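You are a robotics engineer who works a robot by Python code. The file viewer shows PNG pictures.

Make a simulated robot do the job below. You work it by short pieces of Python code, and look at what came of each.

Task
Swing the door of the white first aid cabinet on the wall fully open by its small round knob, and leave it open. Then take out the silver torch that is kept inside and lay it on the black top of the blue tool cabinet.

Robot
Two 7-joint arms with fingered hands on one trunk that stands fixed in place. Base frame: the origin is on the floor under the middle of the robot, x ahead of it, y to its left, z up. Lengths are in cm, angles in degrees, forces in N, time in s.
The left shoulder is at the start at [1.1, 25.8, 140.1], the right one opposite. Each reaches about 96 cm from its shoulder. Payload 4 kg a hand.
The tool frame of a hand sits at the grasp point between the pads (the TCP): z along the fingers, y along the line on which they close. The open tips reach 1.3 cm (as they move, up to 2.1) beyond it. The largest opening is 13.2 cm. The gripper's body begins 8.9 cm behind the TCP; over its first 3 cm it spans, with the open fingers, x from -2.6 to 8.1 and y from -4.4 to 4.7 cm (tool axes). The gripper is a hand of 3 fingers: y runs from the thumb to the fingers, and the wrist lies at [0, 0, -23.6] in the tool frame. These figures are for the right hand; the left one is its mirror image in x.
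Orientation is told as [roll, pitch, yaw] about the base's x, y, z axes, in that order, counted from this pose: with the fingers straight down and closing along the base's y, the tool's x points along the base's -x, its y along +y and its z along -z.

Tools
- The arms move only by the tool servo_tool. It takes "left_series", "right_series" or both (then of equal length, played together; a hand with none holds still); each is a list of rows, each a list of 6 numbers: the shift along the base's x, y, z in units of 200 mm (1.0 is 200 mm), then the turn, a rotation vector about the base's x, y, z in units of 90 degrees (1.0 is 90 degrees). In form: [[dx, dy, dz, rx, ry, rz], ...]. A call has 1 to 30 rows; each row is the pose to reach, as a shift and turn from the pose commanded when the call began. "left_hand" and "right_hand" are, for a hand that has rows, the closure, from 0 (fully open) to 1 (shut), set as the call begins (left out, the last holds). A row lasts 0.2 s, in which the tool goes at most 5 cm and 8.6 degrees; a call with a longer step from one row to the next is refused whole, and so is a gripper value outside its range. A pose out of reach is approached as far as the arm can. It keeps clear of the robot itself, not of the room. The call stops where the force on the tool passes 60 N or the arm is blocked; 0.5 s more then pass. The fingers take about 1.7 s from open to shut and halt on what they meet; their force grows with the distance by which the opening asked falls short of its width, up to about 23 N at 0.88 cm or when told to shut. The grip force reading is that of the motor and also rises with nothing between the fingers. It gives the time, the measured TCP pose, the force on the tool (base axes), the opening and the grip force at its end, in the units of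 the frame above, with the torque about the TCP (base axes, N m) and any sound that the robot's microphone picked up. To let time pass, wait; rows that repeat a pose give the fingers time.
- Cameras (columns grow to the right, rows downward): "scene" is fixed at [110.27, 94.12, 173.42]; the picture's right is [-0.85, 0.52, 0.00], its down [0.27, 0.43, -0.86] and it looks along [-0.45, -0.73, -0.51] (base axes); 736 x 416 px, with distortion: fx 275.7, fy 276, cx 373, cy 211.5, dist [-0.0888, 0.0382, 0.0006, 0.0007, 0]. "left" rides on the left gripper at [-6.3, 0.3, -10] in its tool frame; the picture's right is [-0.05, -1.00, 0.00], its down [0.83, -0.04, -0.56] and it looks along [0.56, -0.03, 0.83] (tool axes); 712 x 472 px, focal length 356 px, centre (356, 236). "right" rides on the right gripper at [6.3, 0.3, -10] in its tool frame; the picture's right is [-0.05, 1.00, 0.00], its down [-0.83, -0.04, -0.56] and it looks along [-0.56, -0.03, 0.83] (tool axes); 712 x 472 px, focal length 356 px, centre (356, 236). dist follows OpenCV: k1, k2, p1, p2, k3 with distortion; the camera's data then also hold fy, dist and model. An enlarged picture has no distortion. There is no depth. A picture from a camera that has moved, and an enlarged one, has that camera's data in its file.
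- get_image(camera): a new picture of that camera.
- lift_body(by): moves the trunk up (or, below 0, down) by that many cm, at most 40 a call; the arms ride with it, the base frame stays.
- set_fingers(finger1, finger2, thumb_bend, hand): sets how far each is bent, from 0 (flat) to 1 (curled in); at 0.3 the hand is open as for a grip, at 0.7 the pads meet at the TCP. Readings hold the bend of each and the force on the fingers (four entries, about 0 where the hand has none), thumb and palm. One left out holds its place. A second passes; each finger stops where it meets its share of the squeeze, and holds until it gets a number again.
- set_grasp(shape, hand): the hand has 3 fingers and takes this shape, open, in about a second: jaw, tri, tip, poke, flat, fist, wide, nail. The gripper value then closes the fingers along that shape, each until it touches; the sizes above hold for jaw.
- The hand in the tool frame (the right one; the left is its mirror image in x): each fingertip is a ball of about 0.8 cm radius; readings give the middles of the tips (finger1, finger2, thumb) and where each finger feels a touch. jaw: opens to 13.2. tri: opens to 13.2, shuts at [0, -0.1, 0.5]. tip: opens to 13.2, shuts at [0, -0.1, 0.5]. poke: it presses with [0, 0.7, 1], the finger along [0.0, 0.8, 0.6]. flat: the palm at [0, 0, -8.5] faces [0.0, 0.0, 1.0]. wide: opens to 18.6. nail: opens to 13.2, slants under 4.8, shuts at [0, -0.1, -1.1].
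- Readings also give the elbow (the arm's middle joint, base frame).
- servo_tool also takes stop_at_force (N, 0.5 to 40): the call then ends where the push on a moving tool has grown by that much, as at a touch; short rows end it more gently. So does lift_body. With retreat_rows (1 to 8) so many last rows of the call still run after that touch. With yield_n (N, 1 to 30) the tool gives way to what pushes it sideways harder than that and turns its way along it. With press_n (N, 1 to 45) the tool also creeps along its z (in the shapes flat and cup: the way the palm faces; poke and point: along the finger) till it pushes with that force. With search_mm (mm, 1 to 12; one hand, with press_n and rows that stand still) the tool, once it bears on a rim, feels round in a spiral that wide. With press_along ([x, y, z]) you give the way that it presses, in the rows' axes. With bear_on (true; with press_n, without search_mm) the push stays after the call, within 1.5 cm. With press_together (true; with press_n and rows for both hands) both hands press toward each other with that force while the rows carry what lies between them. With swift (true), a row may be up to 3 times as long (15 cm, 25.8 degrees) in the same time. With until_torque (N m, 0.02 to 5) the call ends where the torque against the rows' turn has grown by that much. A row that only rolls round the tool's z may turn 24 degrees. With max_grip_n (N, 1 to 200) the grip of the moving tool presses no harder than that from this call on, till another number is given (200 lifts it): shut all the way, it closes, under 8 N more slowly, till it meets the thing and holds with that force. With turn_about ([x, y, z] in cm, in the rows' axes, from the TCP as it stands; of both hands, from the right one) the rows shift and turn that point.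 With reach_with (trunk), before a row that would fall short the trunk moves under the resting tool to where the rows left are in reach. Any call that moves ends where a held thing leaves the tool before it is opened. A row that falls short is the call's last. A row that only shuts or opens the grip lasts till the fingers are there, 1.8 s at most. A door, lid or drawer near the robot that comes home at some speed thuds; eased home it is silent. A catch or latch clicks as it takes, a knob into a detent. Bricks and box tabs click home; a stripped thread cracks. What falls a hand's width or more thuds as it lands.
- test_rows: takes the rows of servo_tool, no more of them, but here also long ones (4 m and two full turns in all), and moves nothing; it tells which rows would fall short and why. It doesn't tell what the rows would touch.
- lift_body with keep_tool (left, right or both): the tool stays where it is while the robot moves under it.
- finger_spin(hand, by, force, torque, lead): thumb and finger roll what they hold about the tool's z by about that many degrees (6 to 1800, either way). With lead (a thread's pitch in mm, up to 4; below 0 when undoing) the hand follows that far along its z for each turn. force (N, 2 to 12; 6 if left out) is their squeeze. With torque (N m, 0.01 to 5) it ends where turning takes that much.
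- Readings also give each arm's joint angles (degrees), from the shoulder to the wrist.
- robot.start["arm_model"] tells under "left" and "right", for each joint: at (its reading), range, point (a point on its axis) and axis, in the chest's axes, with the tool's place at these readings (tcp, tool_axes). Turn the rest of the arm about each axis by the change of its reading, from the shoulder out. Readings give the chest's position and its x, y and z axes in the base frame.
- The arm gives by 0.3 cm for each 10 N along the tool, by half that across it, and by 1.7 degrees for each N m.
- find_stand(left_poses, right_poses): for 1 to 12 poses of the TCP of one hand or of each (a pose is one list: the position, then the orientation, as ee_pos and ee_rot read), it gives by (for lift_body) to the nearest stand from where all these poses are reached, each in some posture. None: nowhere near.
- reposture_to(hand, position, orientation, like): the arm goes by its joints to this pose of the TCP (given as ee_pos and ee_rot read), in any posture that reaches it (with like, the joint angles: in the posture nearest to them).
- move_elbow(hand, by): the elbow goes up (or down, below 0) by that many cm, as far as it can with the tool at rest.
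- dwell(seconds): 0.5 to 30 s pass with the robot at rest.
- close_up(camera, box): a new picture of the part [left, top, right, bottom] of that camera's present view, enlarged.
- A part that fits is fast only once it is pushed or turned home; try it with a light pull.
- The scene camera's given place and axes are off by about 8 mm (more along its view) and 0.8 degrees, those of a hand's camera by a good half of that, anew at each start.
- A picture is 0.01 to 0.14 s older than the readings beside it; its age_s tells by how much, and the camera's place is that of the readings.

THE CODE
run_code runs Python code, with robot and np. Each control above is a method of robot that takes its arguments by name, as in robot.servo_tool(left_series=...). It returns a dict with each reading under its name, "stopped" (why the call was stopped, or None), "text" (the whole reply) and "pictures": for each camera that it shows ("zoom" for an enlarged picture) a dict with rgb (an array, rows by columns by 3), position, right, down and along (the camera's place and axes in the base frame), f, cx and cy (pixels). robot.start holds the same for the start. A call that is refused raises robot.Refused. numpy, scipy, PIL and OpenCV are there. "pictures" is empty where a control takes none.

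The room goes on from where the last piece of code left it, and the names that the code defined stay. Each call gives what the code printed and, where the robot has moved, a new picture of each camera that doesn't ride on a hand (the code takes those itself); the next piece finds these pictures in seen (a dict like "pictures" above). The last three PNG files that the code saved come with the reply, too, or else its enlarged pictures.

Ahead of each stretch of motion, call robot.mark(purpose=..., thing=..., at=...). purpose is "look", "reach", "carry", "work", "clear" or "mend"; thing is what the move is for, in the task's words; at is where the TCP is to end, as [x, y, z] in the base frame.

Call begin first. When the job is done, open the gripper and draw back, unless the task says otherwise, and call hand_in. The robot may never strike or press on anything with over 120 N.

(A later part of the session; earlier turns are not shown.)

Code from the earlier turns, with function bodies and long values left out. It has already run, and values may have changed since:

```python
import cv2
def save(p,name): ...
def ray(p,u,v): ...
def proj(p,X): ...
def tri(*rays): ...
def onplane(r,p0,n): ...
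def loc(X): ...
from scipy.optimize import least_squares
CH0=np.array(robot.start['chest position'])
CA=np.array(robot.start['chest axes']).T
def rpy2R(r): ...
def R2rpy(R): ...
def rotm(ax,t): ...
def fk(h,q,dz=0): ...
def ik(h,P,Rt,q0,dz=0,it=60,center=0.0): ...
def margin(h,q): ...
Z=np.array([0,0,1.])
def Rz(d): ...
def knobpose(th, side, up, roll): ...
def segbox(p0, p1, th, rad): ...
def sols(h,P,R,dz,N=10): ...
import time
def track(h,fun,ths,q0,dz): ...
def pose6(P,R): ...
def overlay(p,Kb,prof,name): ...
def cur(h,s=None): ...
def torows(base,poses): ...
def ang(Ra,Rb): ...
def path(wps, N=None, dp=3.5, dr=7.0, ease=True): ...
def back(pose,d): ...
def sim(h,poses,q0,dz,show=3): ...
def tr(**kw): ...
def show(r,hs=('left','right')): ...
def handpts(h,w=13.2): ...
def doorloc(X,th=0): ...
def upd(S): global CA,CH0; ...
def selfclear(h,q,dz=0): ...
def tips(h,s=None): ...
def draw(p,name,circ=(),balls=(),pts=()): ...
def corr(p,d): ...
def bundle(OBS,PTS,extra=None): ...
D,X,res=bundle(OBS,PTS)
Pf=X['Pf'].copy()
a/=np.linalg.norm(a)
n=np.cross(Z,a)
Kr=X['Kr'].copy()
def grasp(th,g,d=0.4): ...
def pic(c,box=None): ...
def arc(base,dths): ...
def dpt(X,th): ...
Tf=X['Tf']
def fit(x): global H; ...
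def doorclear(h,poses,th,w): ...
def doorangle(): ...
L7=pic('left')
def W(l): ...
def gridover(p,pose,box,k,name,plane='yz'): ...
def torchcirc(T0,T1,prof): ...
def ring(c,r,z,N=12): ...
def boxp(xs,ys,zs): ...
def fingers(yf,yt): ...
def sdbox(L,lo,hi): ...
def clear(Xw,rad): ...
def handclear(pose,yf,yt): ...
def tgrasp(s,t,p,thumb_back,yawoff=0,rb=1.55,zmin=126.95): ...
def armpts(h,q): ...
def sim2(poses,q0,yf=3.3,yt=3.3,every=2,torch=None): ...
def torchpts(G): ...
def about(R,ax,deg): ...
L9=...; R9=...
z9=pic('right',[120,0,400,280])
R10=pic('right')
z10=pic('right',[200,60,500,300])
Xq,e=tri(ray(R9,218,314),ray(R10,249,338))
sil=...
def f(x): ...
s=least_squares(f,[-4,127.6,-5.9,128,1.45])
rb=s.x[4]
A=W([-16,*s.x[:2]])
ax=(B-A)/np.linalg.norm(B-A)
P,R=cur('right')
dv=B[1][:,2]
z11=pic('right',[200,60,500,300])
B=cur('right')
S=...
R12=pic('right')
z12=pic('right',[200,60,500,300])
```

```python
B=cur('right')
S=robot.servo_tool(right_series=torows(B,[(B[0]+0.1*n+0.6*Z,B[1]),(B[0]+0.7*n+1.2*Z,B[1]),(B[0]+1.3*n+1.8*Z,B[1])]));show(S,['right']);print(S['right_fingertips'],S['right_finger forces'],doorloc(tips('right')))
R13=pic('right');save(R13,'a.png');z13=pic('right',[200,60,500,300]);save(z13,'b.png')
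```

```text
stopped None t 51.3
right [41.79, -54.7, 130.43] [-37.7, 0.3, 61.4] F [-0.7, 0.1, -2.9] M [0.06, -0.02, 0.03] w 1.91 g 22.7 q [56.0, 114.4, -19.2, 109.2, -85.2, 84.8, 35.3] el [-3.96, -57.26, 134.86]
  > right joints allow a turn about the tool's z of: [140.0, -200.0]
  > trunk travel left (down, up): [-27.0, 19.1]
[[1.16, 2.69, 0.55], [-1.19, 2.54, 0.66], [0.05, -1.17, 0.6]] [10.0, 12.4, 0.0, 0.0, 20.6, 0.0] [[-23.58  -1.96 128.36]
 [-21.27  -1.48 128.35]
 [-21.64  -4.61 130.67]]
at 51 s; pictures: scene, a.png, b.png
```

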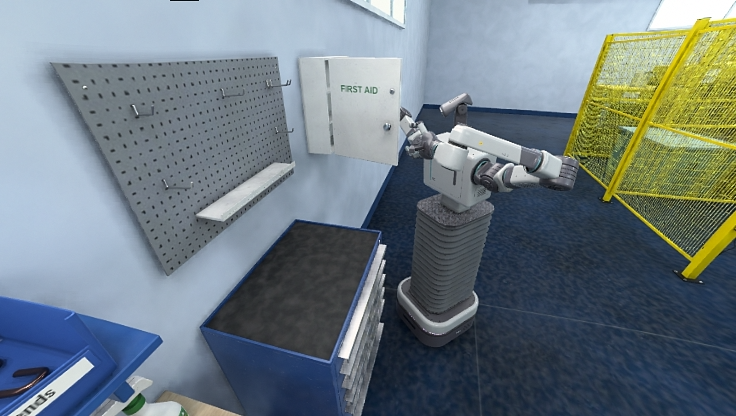

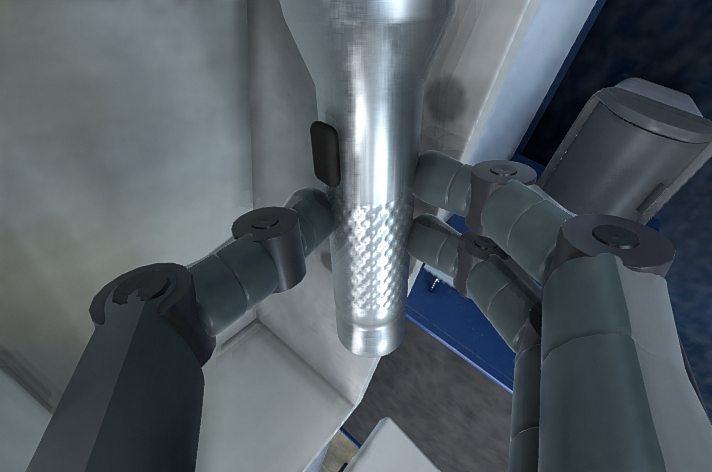

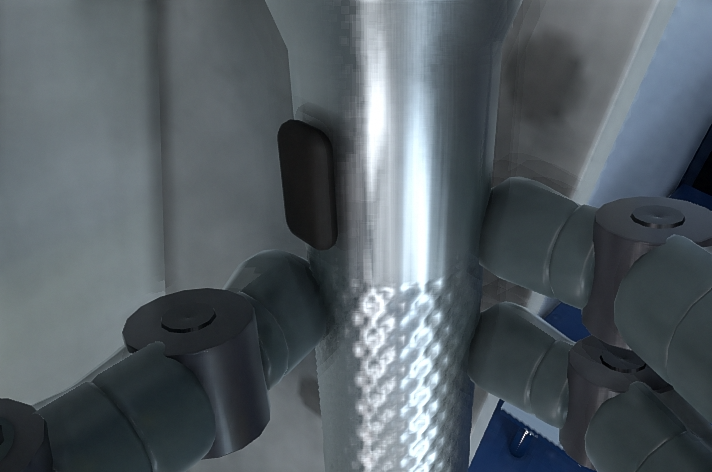

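```python
B=cur('right')
sil=[(z13,292,70),(z13,305,240),(z13,330,460),(z13,496,100),(z13,484,280),(z13,470,460)]
def f(x):
    A=B[0]+B[1]@[-3,x[0],x[1]];Bq=B[0]+B[1]@[3,x[2],x[3]];ax=(Bq-A)/np.linalg.norm(Bq-A);r=[]
    for p,u_,v_ in sil:
        o,d=ray(p,u_,v_);m=np.cross(d,ax);m/=np.linalg.norm(m);r.append(abs((o-A)@m)-1.45)
    return r
s=least_squares(f,[0.7,0.5,0.7,0.5]);print(s.x,s.fun)
c0=np.array([0,(s.x[0]+s.x[2])/2,(s.x[1]+s.x[3])/2]);tax=np.array([6,s.x[2]-s.x[0],s.x[3]-s.x[1]]);tax/=np.linalg.norm(tax)
TP=np.array([np.r_[c0+tax*(k-5.8),r] for k,r in [(0.5,1.45),(4,1.45),(8,1.5),(12,2.1),(15,2.1)]])
print(doorloc(B[0]+TP[:,:3]@B[1].T))
po=path([B,(B[0]+10*n+0.4*Z,B[1])],dp=2.5)
sim2(po,S['right_joint angles'],2.6,1.2,1,TP)
robot.mark(purpose='carry',thing='silver torch',at=[float(x) for x in po[-1][0]])
S=robot.servo_tool(right_series=torows(B,po));show(S,['right']);upd(S);print(S['right_fingertips'],S['right_finger forces'])
R14=pic('right');save(R14,'a.png')
# the carry, simulated for a lower trunk
sv=(CH0.copy(),CA.copy())
dz=-20;CH0=CH0+[2.5,0,dz];CA=rotm(np.array([0,1.,0]),np.radians(6))@CA
B=cur('right');B2=(B[0]+[0,0,dz],B[1]);u=-B[1]@tax
Rf=about(B[1],u,-14)
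PL=(W([42,15,99.5]),Rz(45)@B[1])
wp=[B2,(W([-12,11,106]),Rz(15)@Rf),(W([8,14,103.5]),Rz(35)@Rf),(W([30,15,103.5]),Rz(45)@Rf),(W([41,15,102]),Rz(45)@about(B[1],u,-3)),PL]
q=sim2([B2]+path(wp,dp=4),S['right_joint angles'],2.6,1.2,2,TP)
CH0,CA=sv
```

```text
[0.48 1.02 0.6  0.66] [-0.02  0.04 -0.01 -0.01  0.01 -0.  ]
[[-16.78  -2.22 129.22]
 [-20.19  -3.02 129.36]
 [-24.08  -3.94 129.52]
 [-27.97  -4.86 129.68]
 [-30.88  -5.55 129.81]]
0 [ 41. -54. 130.] [ 57. 116. -21. 110. -84.  84.  35.] el [ -5. -57. 135.] e0.0 hand shelf 1.2 arm shelf2 10.7 self23 torch floor 1.5
1 [ 40. -53. 131.] [ 58. 117. -21. 112. -83.  84.  36.] el [ -6. -56. 135.] e0.0 hand shelf 2.1 arm shelf2 12.0 self22 torch floor 1.5
2 [ 39. -52. 131.] [ 60. 119. -22. 115. -82.  84.  38.] el [ -7. -56. 136.] e0.0 hand shelf 3.3 arm shelf2 13.8 self22 torch sideR 1.6
3 [ 38. -51. 131.] [ 62. 121. -22. 118. -80.  84.  39.] el [ -8. -55. 136.] e0.0 hand shelf 4.8 arm shelf2 15.6 self22 torch sideR 2.2
4 [ 36. -49. 131.] [ 63. 122. -22. 120. -78.  85.  40.] el [ -9. -55. 136.] e0.0 hand floor 6.4 arm shelf2 17.3 self21 torch sideR 3.4
5 [ 35. -48. 131.] [ 65. 123. -22. 122. -77.  85.  41.] el [ -9. -55. 136.] e0.0 hand floor 7.5 arm shelf2 18.8 self21 torch sideR 4.5
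6 [ 35. -48. 131.] [ 65. 124. -22. 123. -77.  86.  42.] el [-10. -54. 136.] e0.0 hand floor 8.2 arm sideR 19.5 self21 torch sideR 5.2
stopped None t 53.3
right [34.75, -47.57, 130.87] [-37.7, 0.7, 61.2] F [-0.8, 0.2, -2.6] M [0.03, 0.0, 0.0] w 1.91 g 23.2 q [65.8, 121.5, -20.0, 123.0, -77.9, 88.7, 42.7] el [-8.86, -55.24, 134.92]
  > right joints allow a turn about the tool's z of: [140.0, -210.0]
  > trunk travel left (down, up): [-27.0, 19.1]
[[1.16, 2.69, 0.55], [-1.19, 2.54, 0.66], [0.05, -1.17, 0.6]] [10.2, 12.8, 0.0, 0.1, 21.3, 0.0]
0 [ 35. -48. 111.] [ 77. 126. -24. 125. -75.  88.  40.] el [ -9. -54. 114.] e0.0 hand floor 10.2 arm floor 18.3 self21 torch floor 13.9
2 [ 36. -44. 109.] [ 81. 124. -27. 133. -78.  82.  43.] el [ -9. -54. 113.] e0.0 hand floor 13.4 arm floor 20.9 self21 torch floor 16.3
4 [ 39. -38. 106.] [ 83. 120. -28. 143. -85.  72.  47.] el [ -7. -56. 111.] e0.0 hand door 17.6 arm door 21.7 self15 torch back 17.6
6 [ 42. -32. 105.] [ 64. 103. -12. 142. -94.  78.  54.] el [  3. -59. 110.] e0.0 hand door 14.4 arm door 17.4 self13 torch back 18.2
8 [ 47. -26. 104.] [  72.   69.  -20.  138. -111.   99.   50.] el [ 20. -57. 100.] e0.0 hand door 10.7 arm door 12.3 self12 torch toolcab 17.1
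10 [ 52. -20. 104.] [  80.   57.  -33.  131. -118.   98.   47.] el [ 26. -53.  99.] e0.0 hand door 6.1 arm door 7.2 self14 torch toolcab 10.5
12 [ 57. -14. 104.] [  87.   48.  -43.  122. -124.   95.   46.] el [ 31. -49. 100.] e0.0 hand door 1.7 arm door 3.0 self17 torch toolcab 5.0
14 [ 62.  -9. 104.] [  92.   39.  -51.  111. -127.   90.   43.] el [ 34. -45. 101.] e0.0 hand door 0.5 arm door 2.8 self17 torch toolcab 4.1
16 [ 67.  -3. 103.] [  97.   30.  -57.   97. -127.   85.   40.] el [ 37. -40. 103.] e0.0 hand toolcab 3.5 arm door 5.6 self15 torch toolcab 3.9
18 [ 72.   2. 102.] [ 103.   16.  -62.   74. -124.   83.   34.] el [ 40. -32. 106.] e0.0 hand toolcab 2.7 arm door 7.3 self12 torch toolcab 2.9
20 [ 74.   4. 100.] [ 104.   12.  -66.   65. -120.   82.   32.] el [ 40. -30. 106.] e0.0 hand toolcab -0.1 arm door 8.5 self11 torch toolcab -0.1
at 53 s; pictures: scene, a.png
```

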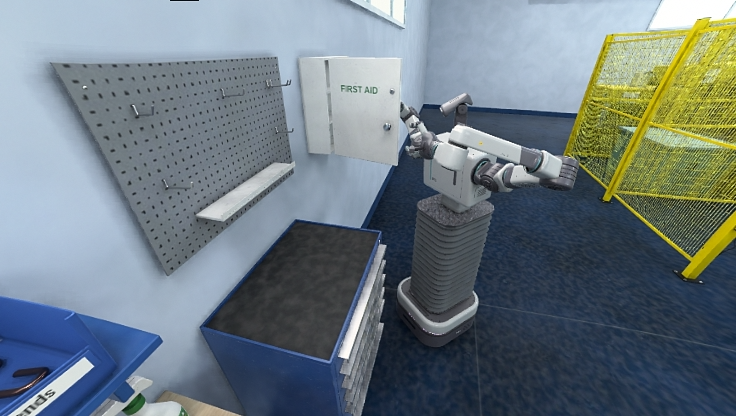

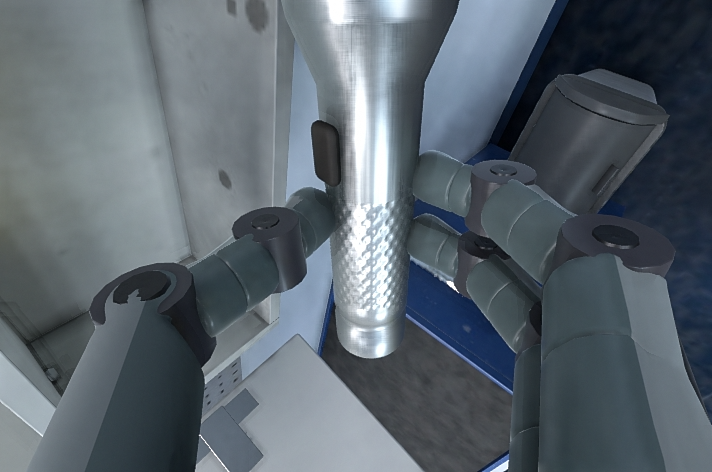

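```python
robot.mark(purpose='carry',thing='silver torch',at=[float(x) for x in cur('right')[0]-20*Z])
S=robot.lift_body(by=-20);show(S);upd(S);print(S['chest position'],S['chest axes'],S['right_fingertips'],S['right_finger forces'])
print(fk('right',S['right_joint angles'])[0])
B=cur('right');u=-B[1]@tax
Rf=about(B[1],u,-31)
PL=(W([43,14,101]),Rz(45)@about(B[1],u,4))
wp=[B,(W([-9,9,107.5]),Rz(12)@about(B[1],u,-16)),(W([10,11,105]),Rz(32)@Rf),(W([28,13,104.5]),Rz(45)@Rf),(W([38,14,104]),Rz(45)@about(B[1],u,-18)),PL]
pc=path(wp,dp=3.8);print(len(pc))
q=sim2(pc,S['right_joint angles'],2.6,1.2,1,TP)
print(tr(right_series=torows(B,pc)))
R15=pic('right');save(R15,'a.png')
```

```text
stopped None t 56.2
left [52.37, 14.19, 117.65] [-91.2, 8.0, -6.3] F [-0.3, -0.7, -0.9] M [0.0, 0.0, 0.03] w 6.66 g 0.1 q [169.3, 69.7, -121.4, 107.9, -163.7, -60.7, 115.9] el [22.38, 56.87, 111.72]
right [34.44, -47.41, 111.21] [-37.7, 0.7, 61.4] F [0.6, 0.0, -1.7] M [0.07, -0.03, 0.01] w 1.91 g 22.3 q [95.4, 137.4, -23.4, 125.2, -64.6, 91.1, 31.7] el [-8.93, -50.0, 110.49]
  > trunk travel left (down, up): [-7.0, 39.1]
  > the left hand was carried 7.1 cm aside
[9.89, 0.0, 102.06] [[0.9252, 0.0001, -0.3796], [0.0, 1.0, 0.0002], [0.3796, -0.0002, 0.9252]] [[1.16, 2.55, 0.51], [-1.19, 2.54, 0.66], [0.05, -1.17, 0.6]] [10.6, 12.5, 0.0, 0.0, 21.6, 0.0]
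[ 34.28 -47.15 111.51]
22
0 [ 35. -46. 111.] [ 97. 135. -24. 127. -66.  90.  33.] el [ -8. -50. 110.] e0.0 hand floor 10.8 arm floor 19.2 self19 torch floor 14.1
1 [ 37. -44. 110.] [ 98. 133. -23. 131. -68.  87.  36.] el [ -7. -51. 109.] e0.0 hand floor 12.0 arm floor 20.3 self19 torch floor 15.0
2 [ 39. -41. 109.] [ 98. 130. -22. 136. -71.  83.  40.] el [ -6. -53. 109.] e0.0 hand floor 13.5 arm door 20.5 self20 torch floor 15.9
3 [ 41. -38. 108.] [ 96. 126. -20. 140. -74.  79.  45.] el [ -4. -54. 109.] e0.0 hand floor 14.8 arm door 18.8 self18 torch back 16.0
4 [ 43. -36. 107.] [ 91. 123. -16. 142. -79.  75.  50.] el [ -2. -55. 110.] e0.0 hand door 13.7 arm door 17.3 self16 torch back 15.9
5 [ 45. -33. 107.] [ 84. 119. -11. 144. -83.  72.  54.] el [  1. -56. 111.] e0.0 hand door 12.5 arm door 15.8 self14 torch back 15.8
6 [ 47. -30. 106.] [ 73. 111.  -1. 144. -90.  73.  59.] el [  6. -57. 111.] e0.4 hand door 11.6 arm door 14.1 self13 torch back 15.6
7 [ 50. -27. 106.] [ 61. 123.   6. 144. -90.  57.  64.] el [  4. -54. 117.] e0.5 hand door 11.0 arm door 12.7 self12 torch back 15.4
8 [ 52. -25. 105.] [ 54. 141.   8. 144. -91.  37.  73.] el [  2. -46. 125.] e0.3 hand door 10.6 arm door 11.9 self10 torch toolcab 13.7
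9 [ 54. -22. 105.] [  44.  140.   16.  144. -103.   37.   84.] el [  6. -47. 127.] e0.0 hand door 10.0 arm door 11.3 self9 torch toolcab 10.7
10 [ 56. -19. 105.] [  34.  139.   25.  140. -107.   40.   87.] el [ 11. -47. 127.] e0.0 hand door 8.4 arm door 9.6 self10 torch toolcab 8.1
11 [ 59. -16. 105.] [  24.  139.   32.  136. -110.   41.   89.] el [ 15. -46. 128.] e0.0 hand door 7.3 arm door 8.3 self11 torch toolcab 6.1
12 [ 61. -14. 105.] [  16.  141.   38.  132. -113.   42.   89.] el [ 19. -46. 128.] e0.0 hand toolcab 5.3 arm door 6.9 self12 torch toolcab 5.4
13 [ 63. -11. 105.] [   8.  142.   44.  128. -115.   42.   88.] el [ 23. -45. 127.] e0.0 hand toolcab 4.1 arm door 5.5 self13 torch toolcab 5.3
14 [ 65.  -8. 105.] [   1.  144.   48.  123. -116.   41.   87.] el [ 26. -44. 127.] e0.0 hand toolcab 3.7 arm door 4.2 self14 torch toolcab 5.1
15 [ 68.  -5. 104.] [  -9.  146.   56.  114. -109.   45.   77.] el [ 30. -42. 125.] e0.0 hand toolcab 3.8 arm door 1.8 self15 torch toolcab 4.9
16 [ 70.  -2. 104.] [ -24.  147.   71.  105. -107.   54.   66.] el [ 36. -42. 121.] e0.0 hand toolcab 4.0 arm door 1.3 self16 torch toolcab 4.7
17 [ 72.   0. 104.] [ -41.  147.   88.   97. -110.   66.   57.] el [ 40. -41. 114.] e2.6 hand toolcab 3.9 arm door 3.3 self15 torch toolcab 4.4
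18 [ 73.   2. 103.] [ -42.  147.   88.   90. -104.   68.   53.] el [ 41. -41. 114.] e7.3 hand toolcab 3.5 arm door 2.9 self15 torch toolcab 3.8
19 [ 74.   3. 102.] [-43. 147.  88.  85. -99.  70.  50.] el [ 41. -41. 113.] e11.0 hand toolcab 2.7 arm door 2.7 self15 torch toolcab 2.8
20 [ 75.   3. 102.] [-43. 147.  87.  81. -95.  71.  48.] el [ 41. -41. 113.] e13.4 hand toolcab 2.0 arm door 2.8 self15 torch toolcab 1.9
21 [ 75.   4. 101.] [-43. 147.  87.  79. -93.  72.  47.] el [ 41. -41. 113.] e14.4 hand toolcab 1.5 arm door 2.8 self15 torch toolcab 1.4
right hand would fall short: row 7, 8, 18, 19, 20, 21, 22 (row 7: joint 4 at its end (1 is at the shoulder); short by 2.4 cm and 3.0 degrees; another posture of the arm reaches the last pose; with reach_with the robot looks for a place from which the rows are in reach)
at 56 s; pictures: scene, a.png
```

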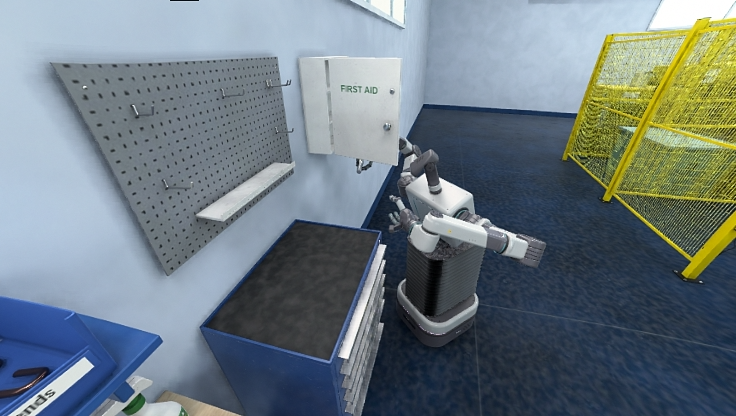

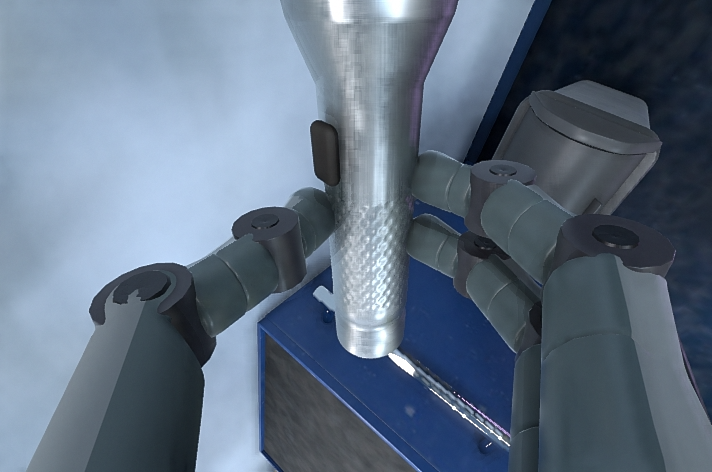

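```python
def viaw(lw,yaw,fl):
    R=Rz(yaw)@about(B[1],u,fl);return W(lw)+23.6*R[:,2],R
print(loc(B[0]-23.6*B[1][:,2]),loc(fk('right',S['right_joint angles'])[2][1]))
def simq(poses,q0,c=0.02):
    q=np.array(q0,float);o=[]
    for P,R in poses:
        q,e=ik('right',P,R,q,0,it=22,center=c);ca=clear(*armpts('right',q));ch=handclear((P,R),2.6,1.2);ct=clear(P+TP[:,:3]@R.T,TP[:,3])
        o.append((q.copy(),e,min(ca.values()),min(v for k,v in ch.items() if k!='toolcab'),min(v for k,v in ct.items() if k!='toolcab'),fk('right',q)[2][3]))
    return o
for nm,yf,wps in [('A',40,[([-16,17,125],8,-12),([-6,15,116],20,-30),([8,16,113],35,-32)]),
               ('B',40,[([-20,13,120],5,-20),([-8,12,114],20,-32),([8,15,113],35,-32)]),
               ('C',40,[([-24,14,118],8,-22),([-12,10,112],25,-36),([6,14,112],38,-34)]),
               ('D',30,[([-18,14,123],5,-14),([-7,13,115],15,-30),([8,15,113],25,-32)])]:
    PL=(W([41,10,101]),Rz(yf)@about(B[1],u,4))
    wp=[B]+[viaw(*w) for w in wps]+[(W([35,9,104.3]),Rz(yf)@about(B[1],u,-22)),PL]
    pc=path(wp,dp=3.8)
    for c in (0.02,0.0):
        o=simq(pc,S['right_joint angles'],c)
        print(nm,c,len(pc),o[-1][0].round(),'e',round(max(x[1] for x in o),1),'arm',round(min(x[2] for x in o),1),'hand',round(min(x[3] for x in o),1),'torch',round(min(x[4] for x in o),1),'elbow z',[int(x[5][2]) for x in o[::2]])
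    print(tr(right_series=torows(B,pc))[:200])
```

```text
[-25.8   20.92 129.88] [-21.31  37.27 100.73]
A 0.02 23 [-41. 147.  83.  77. -91.  72.  48.] e 12.1 arm 0.7 hand 4.4 torch 2.9 elbow z [110, 111, 113, 114, 116, 119, 122, 123, 124, 117, 115, 114]
A 0.0 23 [-38. 147.  78.  79. -88.  69.  48.] e 10.9 arm 0.6 hand 4.4 torch 2.9 elbow z [110, 112, 114, 116, 118, 121, 124, 126, 125, 117, 116, 115]
every row is in reach
B 0.02 24 [ 117.   16.  -63.   71. -118.   93.   37.] e 0.0 arm 7.2 hand 4.1 torch -0.8 elbow z [109, 109, 108, 108, 105, 99, 96, 95, 96, 98, 102, 104]
B 0.0 24 [ 106.   10.  -43.   73. -136.  103.   30.] e 0.0 arm 7.2 hand 4.1 torch -0.8 elbow z [110, 110, 110, 109, 106, 98, 94, 92, 92, 94, 96, 98]
every row is in reach
C 0.02 24 [ 121.   18.  -69.   71. -112.   90.   38.] e 0.0 arm 7.9 hand 4.2 torch -2.1 elbow z [109, 105, 104, 104, 104, 102, 100, 99, 100, 102, 104, 106]
C 0.0 24 [ 113.   15.  -56.   72. -124.   97.   35.] e 0.0 arm 8.5 hand 4.2 torch -2.1 elbow z [109, 106, 105, 105, 104, 102, 100, 98, 98, 99, 101, 102]
every row is in reach
D 0.02 24 [-42. 147.  86.  77. -96.  79.  59.] e 14.4 arm 1.3 hand 4.6 torch 0.5 elbow z [110, 110, 111, 110, 106, 116, 121, 123, 124, 116, 115, 113]
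D 0.0 24 [-41. 147.  84.  78. -95.  77.  61.] e 14.4 arm 1.1 hand 4.6 torch 0.5 elbow z [110, 112, 112, 112, 111, 117, 122, 124, 125, 116, 115, 114]
every row is in reach
at 56 s; pictures: scene
```

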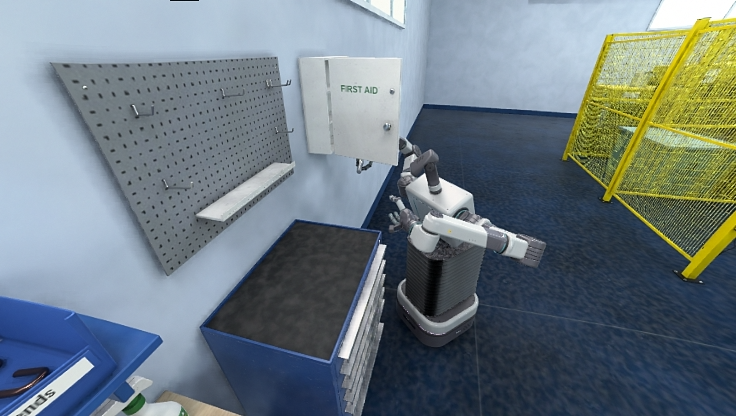

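```python
best=None
for nm,yf,wps in [('E',45,[([-24,17,120],12,-18),([-12,14,113],35,-32),([5,15,112.5],48,-33)]),
               ('F',45,[([-26,17,119],15,-20),([-13,13,112],40,-33),([5,15,112],50,-34)]),
               ('G',45,[([-22,17,122],10,-14),([-9,15,114],30,-30),([6,16,113],45,-33)])]:
    PL=(W([41,10,101]),Rz(yf)@about(B[1],u,4))
    wp=[B]+[viaw(*w) for w in wps]+[(W([35,9,104.3]),Rz(yf)@about(B[1],u,-22)),PL]
    pc=path(wp,dp=3.8)
    for c in (0.02,0.0):
        o=simq(pc,S['right_joint angles'],c)
        print(nm,c,len(pc),o[-1][0].round(),'e',round(max(x[1] for x in o),1),'arm',round(min(x[2] for x in o),1),'hand',round(min(x[3] for x in o),1),'torch',round(min(x[4] for x in o),1),'elbow z',[int(x[5][2]) for x in o[::2]])
    t=tr(right_series=torows(B,pc));print(t[:200])
    if nm=='F':wpF=wp
sim2(path(wpF,dp=3.8),S['right_joint angles'],2.6,1.2,2,TP)
```

```text
E 0.02 23 [ 120.   19.  -68.   71. -110.   88.   33.] e 0.0 arm 7.7 hand 4.7 torch 3.5 elbow z [109, 105, 103, 104, 103, 102, 100, 99, 100, 103, 105, 106]
E 0.0 23 [ 114.   16.  -58.   72. -119.   94.   31.] e 0.0 arm 7.7 hand 4.7 torch 3.5 elbow z [109, 106, 105, 105, 104, 102, 99, 98, 98, 100, 102, 103]
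every row is in reach
F 0.02 24 [ 123.   20.  -72.   71. -107.   86.   34.] e 0.0 arm 7.1 hand 5.2 torch 3.3 elbow z [109, 104, 101, 101, 102, 102, 102, 101, 101, 103, 106, 107]
F 0.0 24 [ 118.   18.  -65.   71. -113.   90.   32.] e 0.0 arm 7.9 hand 5.2 torch 3.3 elbow z [109, 105, 102, 102, 103, 102, 101, 100, 100, 102, 104, 105]
every row is in reach
G 0.02 22 [ 117.   18.  -63.   71. -115.   91.   32.] e 0.0 arm 7.3 hand 4.6 torch 4.1 elbow z [109, 107, 106, 106, 104, 99, 97, 96, 98, 101, 104]
G 0.0 22 [ 108.   13.  -48.   73. -128.   99.   28.] e 0.0 arm 7.3 hand 4.6 torch 4.1 elbow z [110, 108, 108, 107, 104, 98, 95, 93, 95, 98, 100]
every row is in reach
0 [ 35. -48. 111.] [ 98. 135. -26. 126. -68.  90.  31.] el [ -8. -51. 109.] e0.0 hand floor 10.2 arm floor 18.2 self19 torch floor 13.9
2 [ 40. -48. 108.] [109. 132. -39. 132. -76.  79.  27.] el [ -8. -52. 104.] e0.0 hand floor 10.8 arm floor 16.5 self20 torch back 10.3
4 [ 45. -48. 106.] [116. 131. -53. 135. -84.  65.  21.] el [ -7. -53. 101.] e0.0 hand back 11.0 arm floor 14.9 self20 torch back 5.6
6 [ 50. -44. 105.] [116. 124. -59. 135. -87.  55.  20.] el [ -3. -55. 101.] e0.0 hand back 10.1 arm floor 14.0 self21 torch back 3.4
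8 [ 55. -38. 104.] [113. 114. -60. 136. -95.  48.  26.] el [  2. -58. 102.] e0.0 hand back 11.2 arm floor 14.7 self21 torch back 3.5
10 [ 59. -32. 104.] [ 109.  101.  -60.  134. -104.   45.   31.] el [ 10. -59. 103.] e0.0 hand back 11.9 arm door 14.2 self19 torch back 4.1
12 [ 63. -26. 104.] [ 108.   86.  -59.  131. -113.   51.   38.] el [ 18. -59. 102.] e0.0 hand door 9.4 arm door 10.6 self19 torch back 5.5
14 [ 66. -19. 105.] [ 108.   72.  -59.  126. -120.   55.   41.] el [ 26. -57. 101.] e0.0 hand toolcab 5.3 arm door 8.7 self19 torch toolcab 5.2
16 [ 70. -13. 105.] [ 110.   58.  -62.  118. -124.   61.   43.] el [ 34. -53. 102.] e0.0 hand toolcab 3.7 arm door 8.1 self20 torch toolcab 5.1
18 [ 73.  -6. 104.] [ 116.   40.  -66.  105. -125.   73.   46.] el [ 41. -45. 104.] e0.0 hand toolcab 4.0 arm door 7.8 self17 torch toolcab 4.8
20 [ 75.  -3. 103.] [ 120.   29.  -69.   89. -117.   80.   41.] el [ 44. -40. 106.] e0.0 hand toolcab 3.5 arm door 7.1 self14 torch toolcab 3.8
22 [ 77.  -1. 101.] [ 122.   21.  -71.   74. -109.   85.   35.] el [ 46. -35. 107.] e0.0 hand toolcab 2.0 arm door 7.3 self12 torch toolcab 1.9
23 [ 77.  -1. 101.] [ 123.   20.  -72.   71. -107.   86.   34.] el [ 46. -34. 108.] e0.0 hand toolcab 1.5 arm door 7.4 self12 torch toolcab 1.4
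at 56 s; pictures: scene
```

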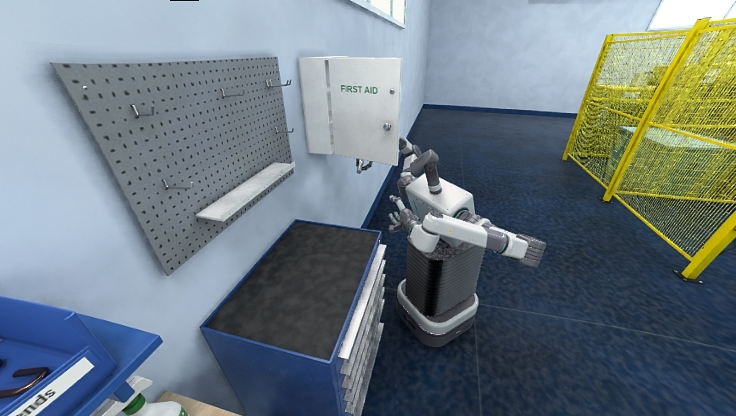

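```python
wps=[([-24,18.5,120],12,-18),([-11,16,113],35,-32),([4,16.5,112.5],48,-33)]
wp=[B]+[viaw(*w) for w in wps]
pc=path(wp,dp=3.6)
o=simq(pc,S['right_joint angles']);print(len(pc),o[-1][0].round(),[round(min(x[k] for x in o),1) for k in (2,3,4)],[int(x[5][2]) for x in o])
t=tr(right_series=torows(B,pc));print(t)
if 'every row' in t:
    robot.mark(purpose='carry',thing='silver torch',at=[float(x) for x in pc[-1][0]])
    S=robot.servo_tool(right_series=torows(B,pc));show(S,['right']);upd(S);print(S['right_fingertips'],S['right_finger forces'])
    R16=pic('right');draw(R16,'a.png',pts=[X['C1'],X['C2']])
    zs=corr(robot.close_up(camera='scene',box=[260,130,460,300])['pictures']['zoom'],D['scene']);save(zs,'b.png')
```

```text
17 [ 102.   62.  -51.  124. -125.   63.   42.] [8.1, 5.9, 5.4] [109, 107, 105, 104, 103, 103, 103, 104, 104, 103, 103, 102, 101, 100, 99, 99, 99]
every row is in reach
stopped None t 60.1
right [67.13, -14.79, 104.56] [-70.5, 2.4, 110.0] F [-0.7, 0.4, -1.8] M [0.07, 0.05, -0.04] w 1.82 g 23.2 q [97.5, 59.7, -45.9, 124.7, -125.7, 66.4, 40.6] el [32.37, -53.78, 98.19]
  > right joints allow a turn about the tool's z of: [190.0, -220.0]
  > trunk travel left (down, up): [-7.0, 39.1]
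[[1.22, 2.58, 0.37], [-1.2, 2.46, 0.53], [-0.01, -1.33, 0.46]] [11.9, 11.7, 0.0, 0.0, 21.7, 0.0]
at 60 s; pictures: scene, a.png, b.png
```

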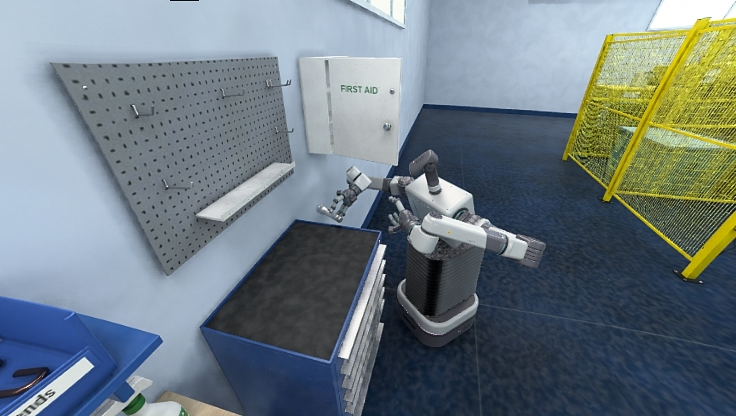

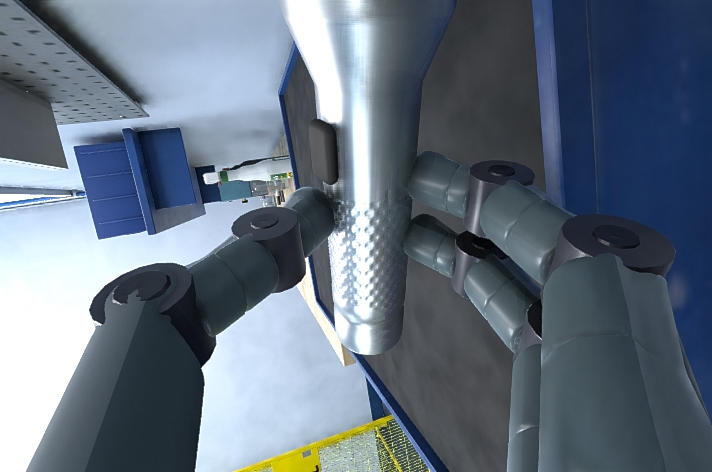

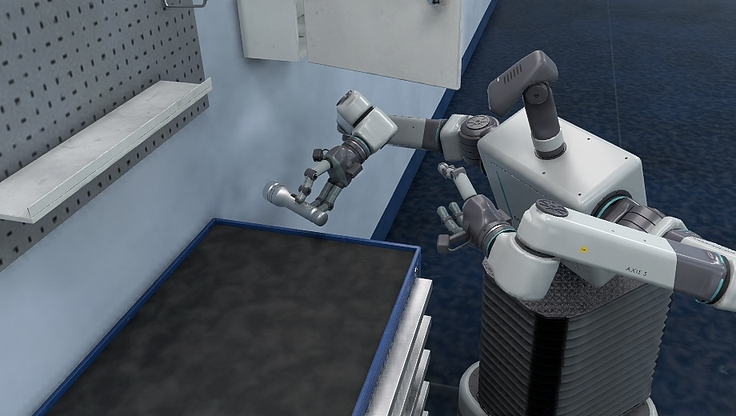

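```python
Bc=cur('right');z16=pic('right',[200,60,500,300])
print(np.abs(z16['rgb'].astype(int)-z13['rgb']).mean())
save(z16,'a.png')
yf=45
RP=Rz(yf)@about(B[1],u,15)
print('torch slope',np.degrees(np.arcsin((RP@tax)[2])),'tilt',np.degrees(np.arccos(-RP[2,2])))
PL=(W([41,10,100.2]),RP)
wp=[Bc,(W([34,8.5,104]),Rz(yf)@about(B[1],u,-20)),(W([40,10,102.5]),Rz(yf)@about(B[1],u,4)),PL]
pc=path(wp,dp=3)
dn=[(PL[0]-Z*k,RP) for k in np.arange(0.4,3.7,0.4)]
sim2(pc+dn[-3:-2],S['right_joint angles'],2.6,1.2,2,TP)
print(tr(right_series=torows(Bc,pc+dn)))
print(doorloc(PL[0]+TP[:,:3]@RP.T),np.linalg.norm(PL[0]-23.6*RP[:,2]-cur('left')[0]))
```

```text
40.25463502983559
torch slope 2.7099434901530803 tilt 22.732744210393772
0 [ 68. -14. 105.] [  99.   57.  -47.  123. -126.   68.   41.] el [ 34. -53.  98.] e0.0 hand toolcab 3.8 arm door 7.7 self18 torch toolcab 5.2
2 [ 71. -10. 104.] [ 105.   45.  -53.  113. -127.   76.   41.] el [ 40. -48.  99.] e0.0 hand toolcab 3.9 arm door 7.6 self18 torch toolcab 4.8
4 [ 73.  -6. 104.] [ 111.   36.  -58.  101. -125.   82.   40.] el [ 43. -43. 102.] e0.0 hand toolcab 3.8 arm door 8.1 self16 torch toolcab 4.4
6 [ 75.  -3. 103.] [ 117.   26.  -62.   85. -117.   88.   36.] el [ 45. -38. 105.] e0.0 hand toolcab 3.5 arm door 7.8 self13 torch toolcab 3.7
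8 [ 76.  -1. 102.] [ 121.   17.  -66.   68. -110.   93.   31.] el [ 47. -33. 107.] e0.0 hand toolcab 2.6 arm door 7.8 self11 torch toolcab 2.4
10 [ 77.  -1. 100.] [ 123.   13.  -69.   59. -105.   95.   28.] el [ 47. -31. 108.] e0.0 hand toolcab 1.2 arm door 8.1 self10 torch toolcab 0.6
11 [77. -1. 97.] [ 121.   15.  -71.   62. -104.   93.   30.] el [ 47. -31. 107.] e0.0 hand toolcab -1.6 arm door 9.5 self11 torch toolcab -2.2
every row is in reach
[[43.63 14.59 98.97]
 [41.79 11.61 99.13]
 [39.69  8.22 99.32]
 [37.59  4.82 99.51]
 [36.02  2.27 99.65]] 23.430680933004528
at 60 s; pictures: scene, a.png
```

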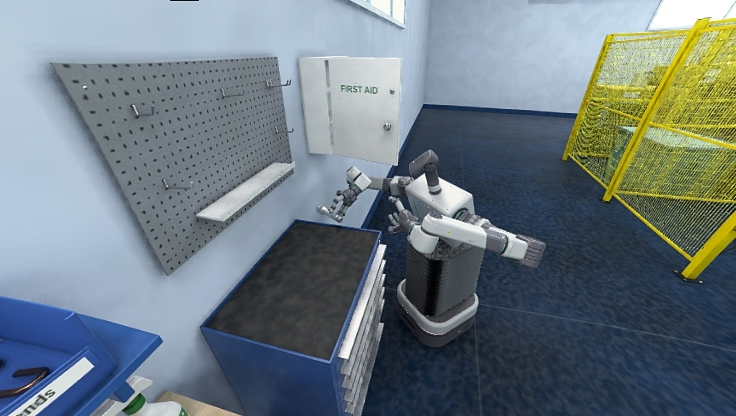

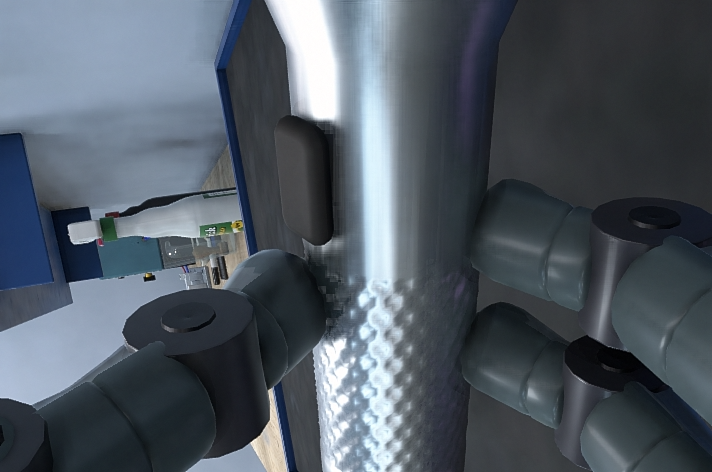

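```python
PL=(W([41,10,100.8]),RP)
wp=[Bc,(W([34,8.5,104.2]),Rz(yf)@about(B[1],u,-20)),(W([40,10,103]),Rz(yf)@about(B[1],u,4)),PL]
pc=path(wp,dp=3)
robot.mark(purpose='carry',thing='silver torch',at=[float(x) for x in W([41,10,98.8])])
S=robot.servo_tool(right_series=torows(Bc,pc));show(S,['right']);upd(S)
if S['stopped'] is None and abs(S['right_contact_force'][2]+2.2)<2:
    Bd=cur('right')
    S=robot.servo_tool(right_series=torows(Bd,[(Bd[0]-Z*k,Bd[1]) for k in np.arange(0.3,3.7,0.3)]),stop_at_force=2.5);show(S,['right']);upd(S)
print(S['right_fingertips'],S['right_finger forces'],doorloc(tips('right')),doorloc(cur('right')[0]+TP[:,:3]@cur('right')[1].T))
R17=pic('right');save(R17,'a.png')
zs=robot.close_up(camera='scene',box=[280,200,370,260])['pictures']['zoom'];save(zs,'b.png')
```

```text
stopped None t 62.8
right [76.99, -0.69, 100.63] [-23.4, 0.1, 106.1] F [-0.2, 0.5, -1.2] M [0.05, 0.02, -0.01] w 1.79 g 23.2 q [117.8, 11.2, -57.8, 60.1, -115.1, 100.4, 26.3] el [46.97, -29.86, 105.16]
  > right joints allow a turn about the tool's z of: [150.0, -200.0]
  > trunk travel left (down, up): [-7.0, 39.1]
stopped stopped in row 8 (right hand): the force on the tool changed by as much as was asked; the commanded pose now lies on the row's line, as far along as the tool got t 64.8
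right [76.99, -0.8, 99.09] [-23.2, 0.1, 106.0] F [-0.1, -0.7, 1.5] M [-0.01, 0.02, -0.04] w 1.79 g 22.8 q [116.4, 11.7, -58.4, 61.3, -115.3, 99.5, 26.8] el [46.93, -30.02, 104.38]
  > right joints allow a turn about the tool's z of: [150.0, -200.0]
  > trunk travel left (down, up): [-7.0, 39.2]
  > stopped in row 8 (right hand): the force on the tool changed by as much as was asked; the commanded pose now lies on the row's line, as far along as the tool got
[[1.23, 2.37, 0.31], [-1.15, 2.36, 0.61], [0.0, -1.36, 0.57]] [11.5, 10.6, 0.0, 0.1, 22.6, 0.1] [[38.68  9.65 97.87]
 [39.95 11.67 97.6 ]
 [42.36  9.01 99.1 ]] [[43.7  14.32 97.85]
 [41.87 11.34 98.02]
 [39.78  7.93 98.21]
 [37.7   4.53 98.41]
 [36.13  1.97 98.55]]
at 65 s; pictures: scene, a.png, b.png
```

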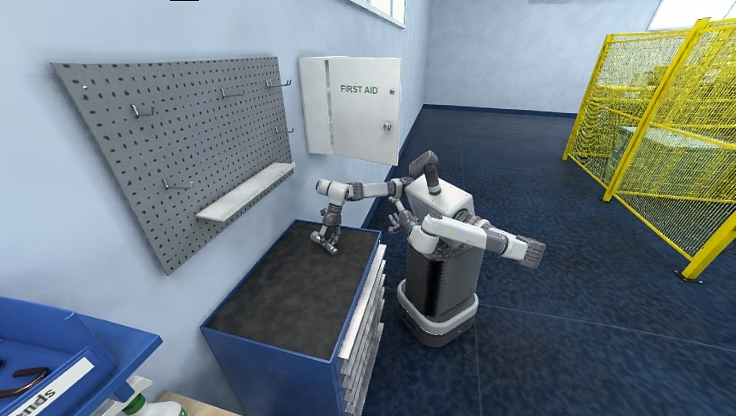

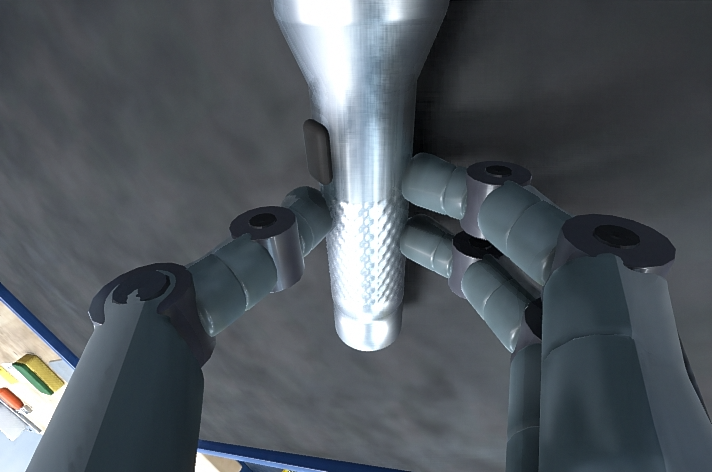

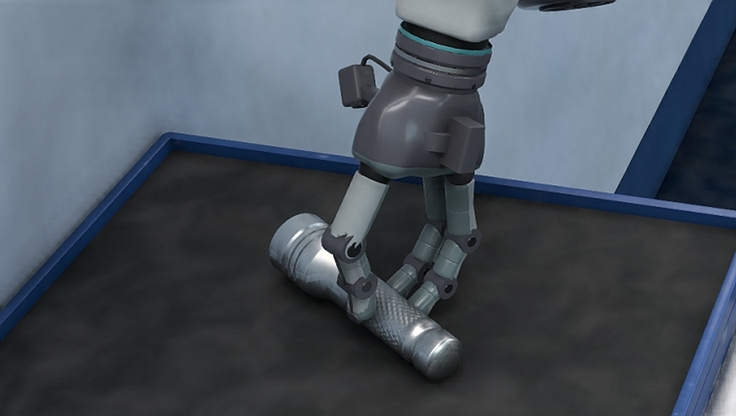

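```python
Bd=cur('right')
wp=[Bd,back(Bd,4),(W([32,12,108.5]),Rz(yf)@about(B[1],u,-10))]
pc=path(wp,dp=2.2)
sim2(pc,S['right_joint angles'],3.3,3.3,2)
t=tr(right_series=torows(Bd,pc));print(t)
if 'every row' in t:
    robot.mark(purpose='clear',thing='silver torch',at=[float(x) for x in pc[-1][0]])
    S=robot.servo_tool(right_series=[[0,0,0,0,0,0]],right_hand=0.6);show(S,['right']);print(S['right_fingertips'],S['right_finger forces'])
    R18=pic('right');save(R18,'a.png')
    zs=robot.close_up(camera='scene',box=[280,200,370,260])['pictures']['zoom'];save(zs,'b.png')
```

```text
0 [ 77.  -1. 100.] [ 118.   12.  -60.   61. -113.   99.   27.] el [ 47. -30. 105.] e0.0 hand toolcab 0.5 arm door 10.1 self10 
2 [ 75.  -1. 103.] [ 122.   14.  -63.   62. -108.  100.   28.] el [ 47. -31. 107.] e0.0 hand toolcab 3.5 arm door 7.3 self10 
4 [ 73.  -2. 105.] [ 124.   21.  -65.   75. -108.   95.   34.] el [ 46. -35. 108.] e0.0 hand toolcab 5.6 arm door 4.9 self12 
6 [ 71.  -4. 108.] [ 125.   30.  -65.   89. -109.   90.   40.] el [ 44. -40. 108.] e0.0 hand toolcab 7.4 arm door 2.5 self14 
8 [ 69.  -6. 108.] [ 126.   35.  -66.   98. -109.   87.   43.] el [ 42. -43. 109.] e0.0 hand door 3.6 arm door 1.2 self16 
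every row is in reach
stopped None t 67.4
right [77.02, -1.01, 99.11] [-23.2, 0.1, 106.1] F [-0.9, 0.4, -0.7] M [0.03, 0.0, 0.01] w 5.31 g 0.1 q [116.2, 12.1, -58.4, 61.7, -115.3, 99.4, 26.8] el [47.05, -30.19, 104.37]
  > right joints allow a turn about the tool's z of: [150.0, -200.0]
  > trunk travel left (down, up): [-7.0, 39.2]
[[1.12, 3.51, 0.54], [-1.23, 3.46, 0.5], [0.03, -3.61, 0.42]] [0.0, 0.0, 0.1, 0.1, 0.0, 0.0]
at 67 s; pictures: scene, a.png, b.png
```

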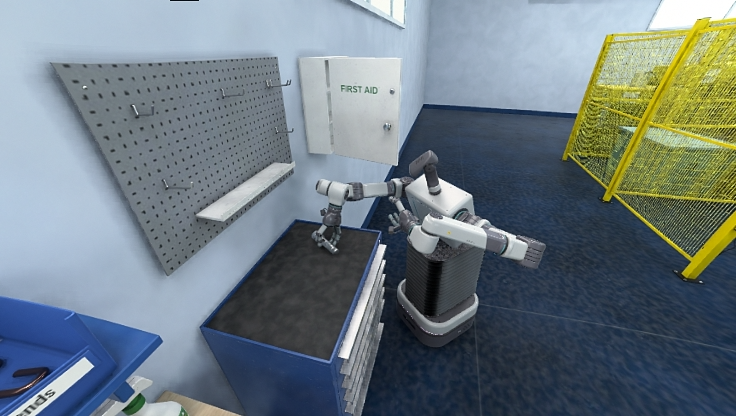

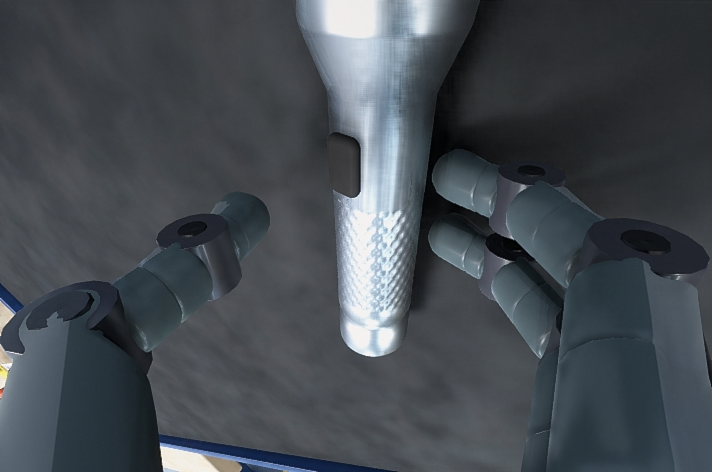

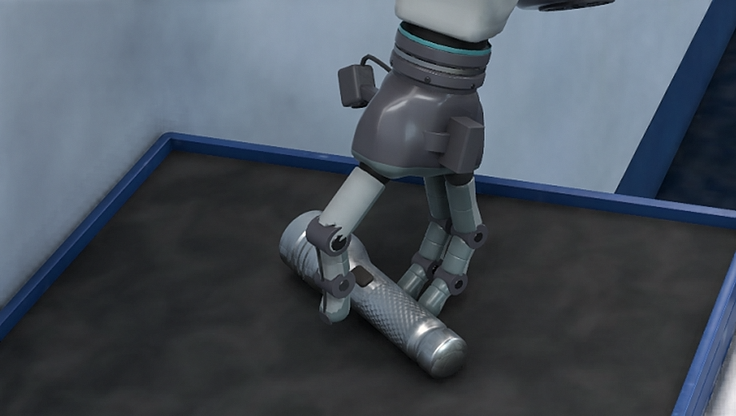

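```python
Bd=cur('right')
Rend=Rz(yf)@about(B[1],u,-14)
wp=[Bd,(back(Bd,4)[0]+0.3*Bd[1][:,1],Bd[1]),(W([42,11,109]),Rend)]
pc=path(wp,dp=2.2)
o=simq(pc,S['right_joint angles']);mc=min(x[2] for x in o);print([round(x[2],1) for x in o],[round(x[3],1) for x in o],o[-1][5])
t=tr(right_series=torows(Bd,pc));print(t)
if 'every row' in t and mc>3:
    robot.mark(purpose='clear',thing='silver torch',at=[float(x) for x in pc[-1][0]])
    S=robot.servo_tool(right_series=torows(Bd,pc));show(S);upd(S)
    R19=pic('right');save(R19,'a.png')
    zs=corr(robot.close_up(camera='scene',box=[260,150,420,280])['pictures']['zoom'],D['scene']);save(zs,'b.png')
    zd=corr(robot.close_up(camera='scene',box=[290,45,420,175])['pictures']['zoom'],D['scene']);draw(zd,'c.png',pts=[dpt(Pf,104),dpt(Tf,104),dpt(Kr,104)])
    print(doorloc(onplane(ray(L7,330,242),dpt(Kr,103.5),Rz(-103.5)@n),103.5))
```

```text
[10.0, 8.6, 7.2, 6.2, 5.4, 4.9, 4.8, 4.7] [17.0, 17.5, 17.8, 16.5, 14.6, 13.2, 12.7, 12.6] [ 45.29 -35.9  108.98]
every row is in reach
stopped None t 69.5
left [52.72, 14.31, 117.27] [-90.9, 8.4, -6.3] F [-0.5, -0.7, 0.5] M [-0.01, -0.01, -0.01] w 6.66 g 0.2 q [169.8, 69.8, -121.4, 108.3, -164.0, -60.5, 116.6] el [22.34, 56.88, 111.86]
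right [76.64, 1.0, 109.01] [-51.3, 1.3, 106.8] F [-0.1, 0.5, -0.5] M [0.02, 0.02, -0.02] w 5.31 g 0.0 q [118.4, 19.2, -56.8, 81.6, -125.1, 86.5, 36.2] el [45.82, -34.54, 105.55]
  > right joints allow a turn about the tool's z of: [160.0, -210.0]
  > trunk travel left (down, up): [-7.0, 39.2]
[[-31.47   2.48 143.73]]
at 69 s; pictures: scene, a.png, b.png, c.png
```

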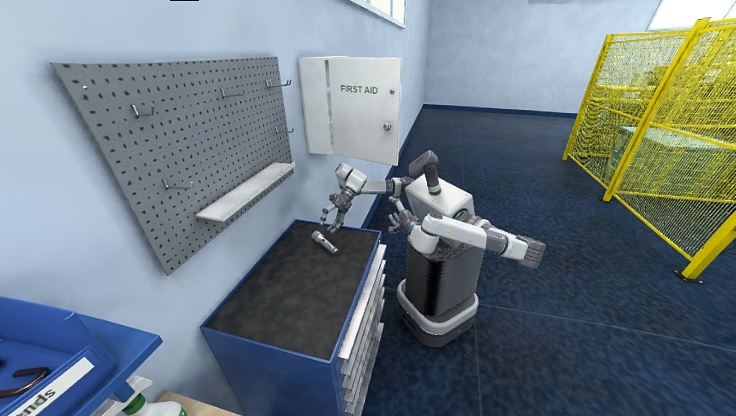

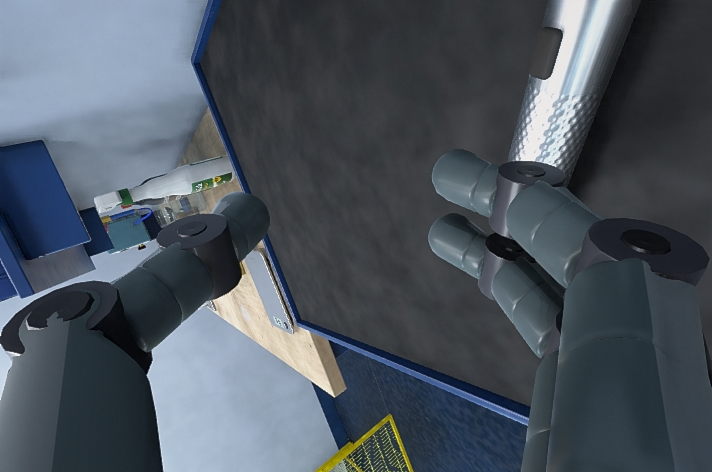

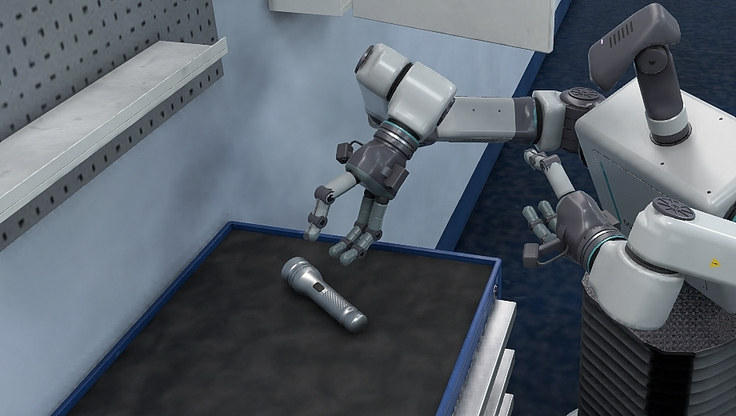

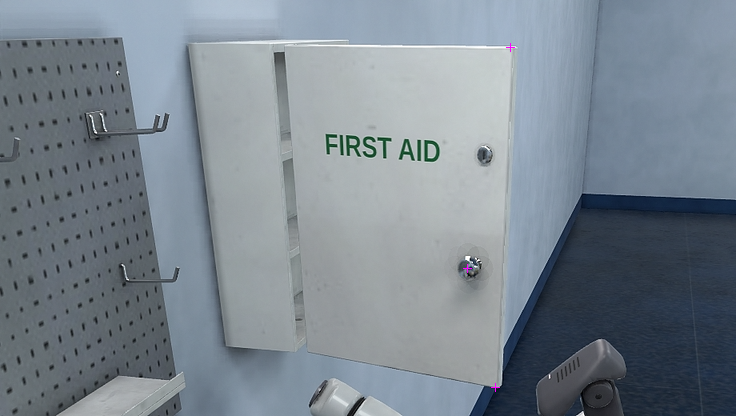

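```python
for th in (102.5,103.5,104.5):print(th,proj(L9,dpt(Kr,th)),proj(L9,dpt(Pf,th)),proj(L9,dpt(Tf,th)))
sa=robot.close_up(camera='scene',box=[300,220,350,260])['pictures']['zoom']
time.sleep(2)
sb=robot.close_up(camera='scene',box=[300,220,350,260])['pictures']['zoom'];save(sb,'a.png')
g=lambda p:cv2.GaussianBlur(cv2.cvtColor(p['rgb'],cv2.COLOR_RGB2GRAY),(0,0),2).astype(np.float32)
print('shift px',cv2.phaseCorrelate(g(sa),g(sb)))
L20=pic('left');draw(L20,'b.png',pts=[dpt(Pf,103.5),dpt(Kr,103.5),dpt(Pf+18*a,103.5)])
```

```text
102.5 [326.85 107.29] [130.68 153.19] [607.85 173.7 ]
103.5 [326.67 102.94] [126.9  149.61] [612.47 170.63]
104.5 [326.48  98.37] [123.01 145.78] [617.24 167.34]
shift px ((-0.005504440618665285, 0.007173899798488037), 1.0208964497130595)
at 69 s; pictures: a.png, b.png
```

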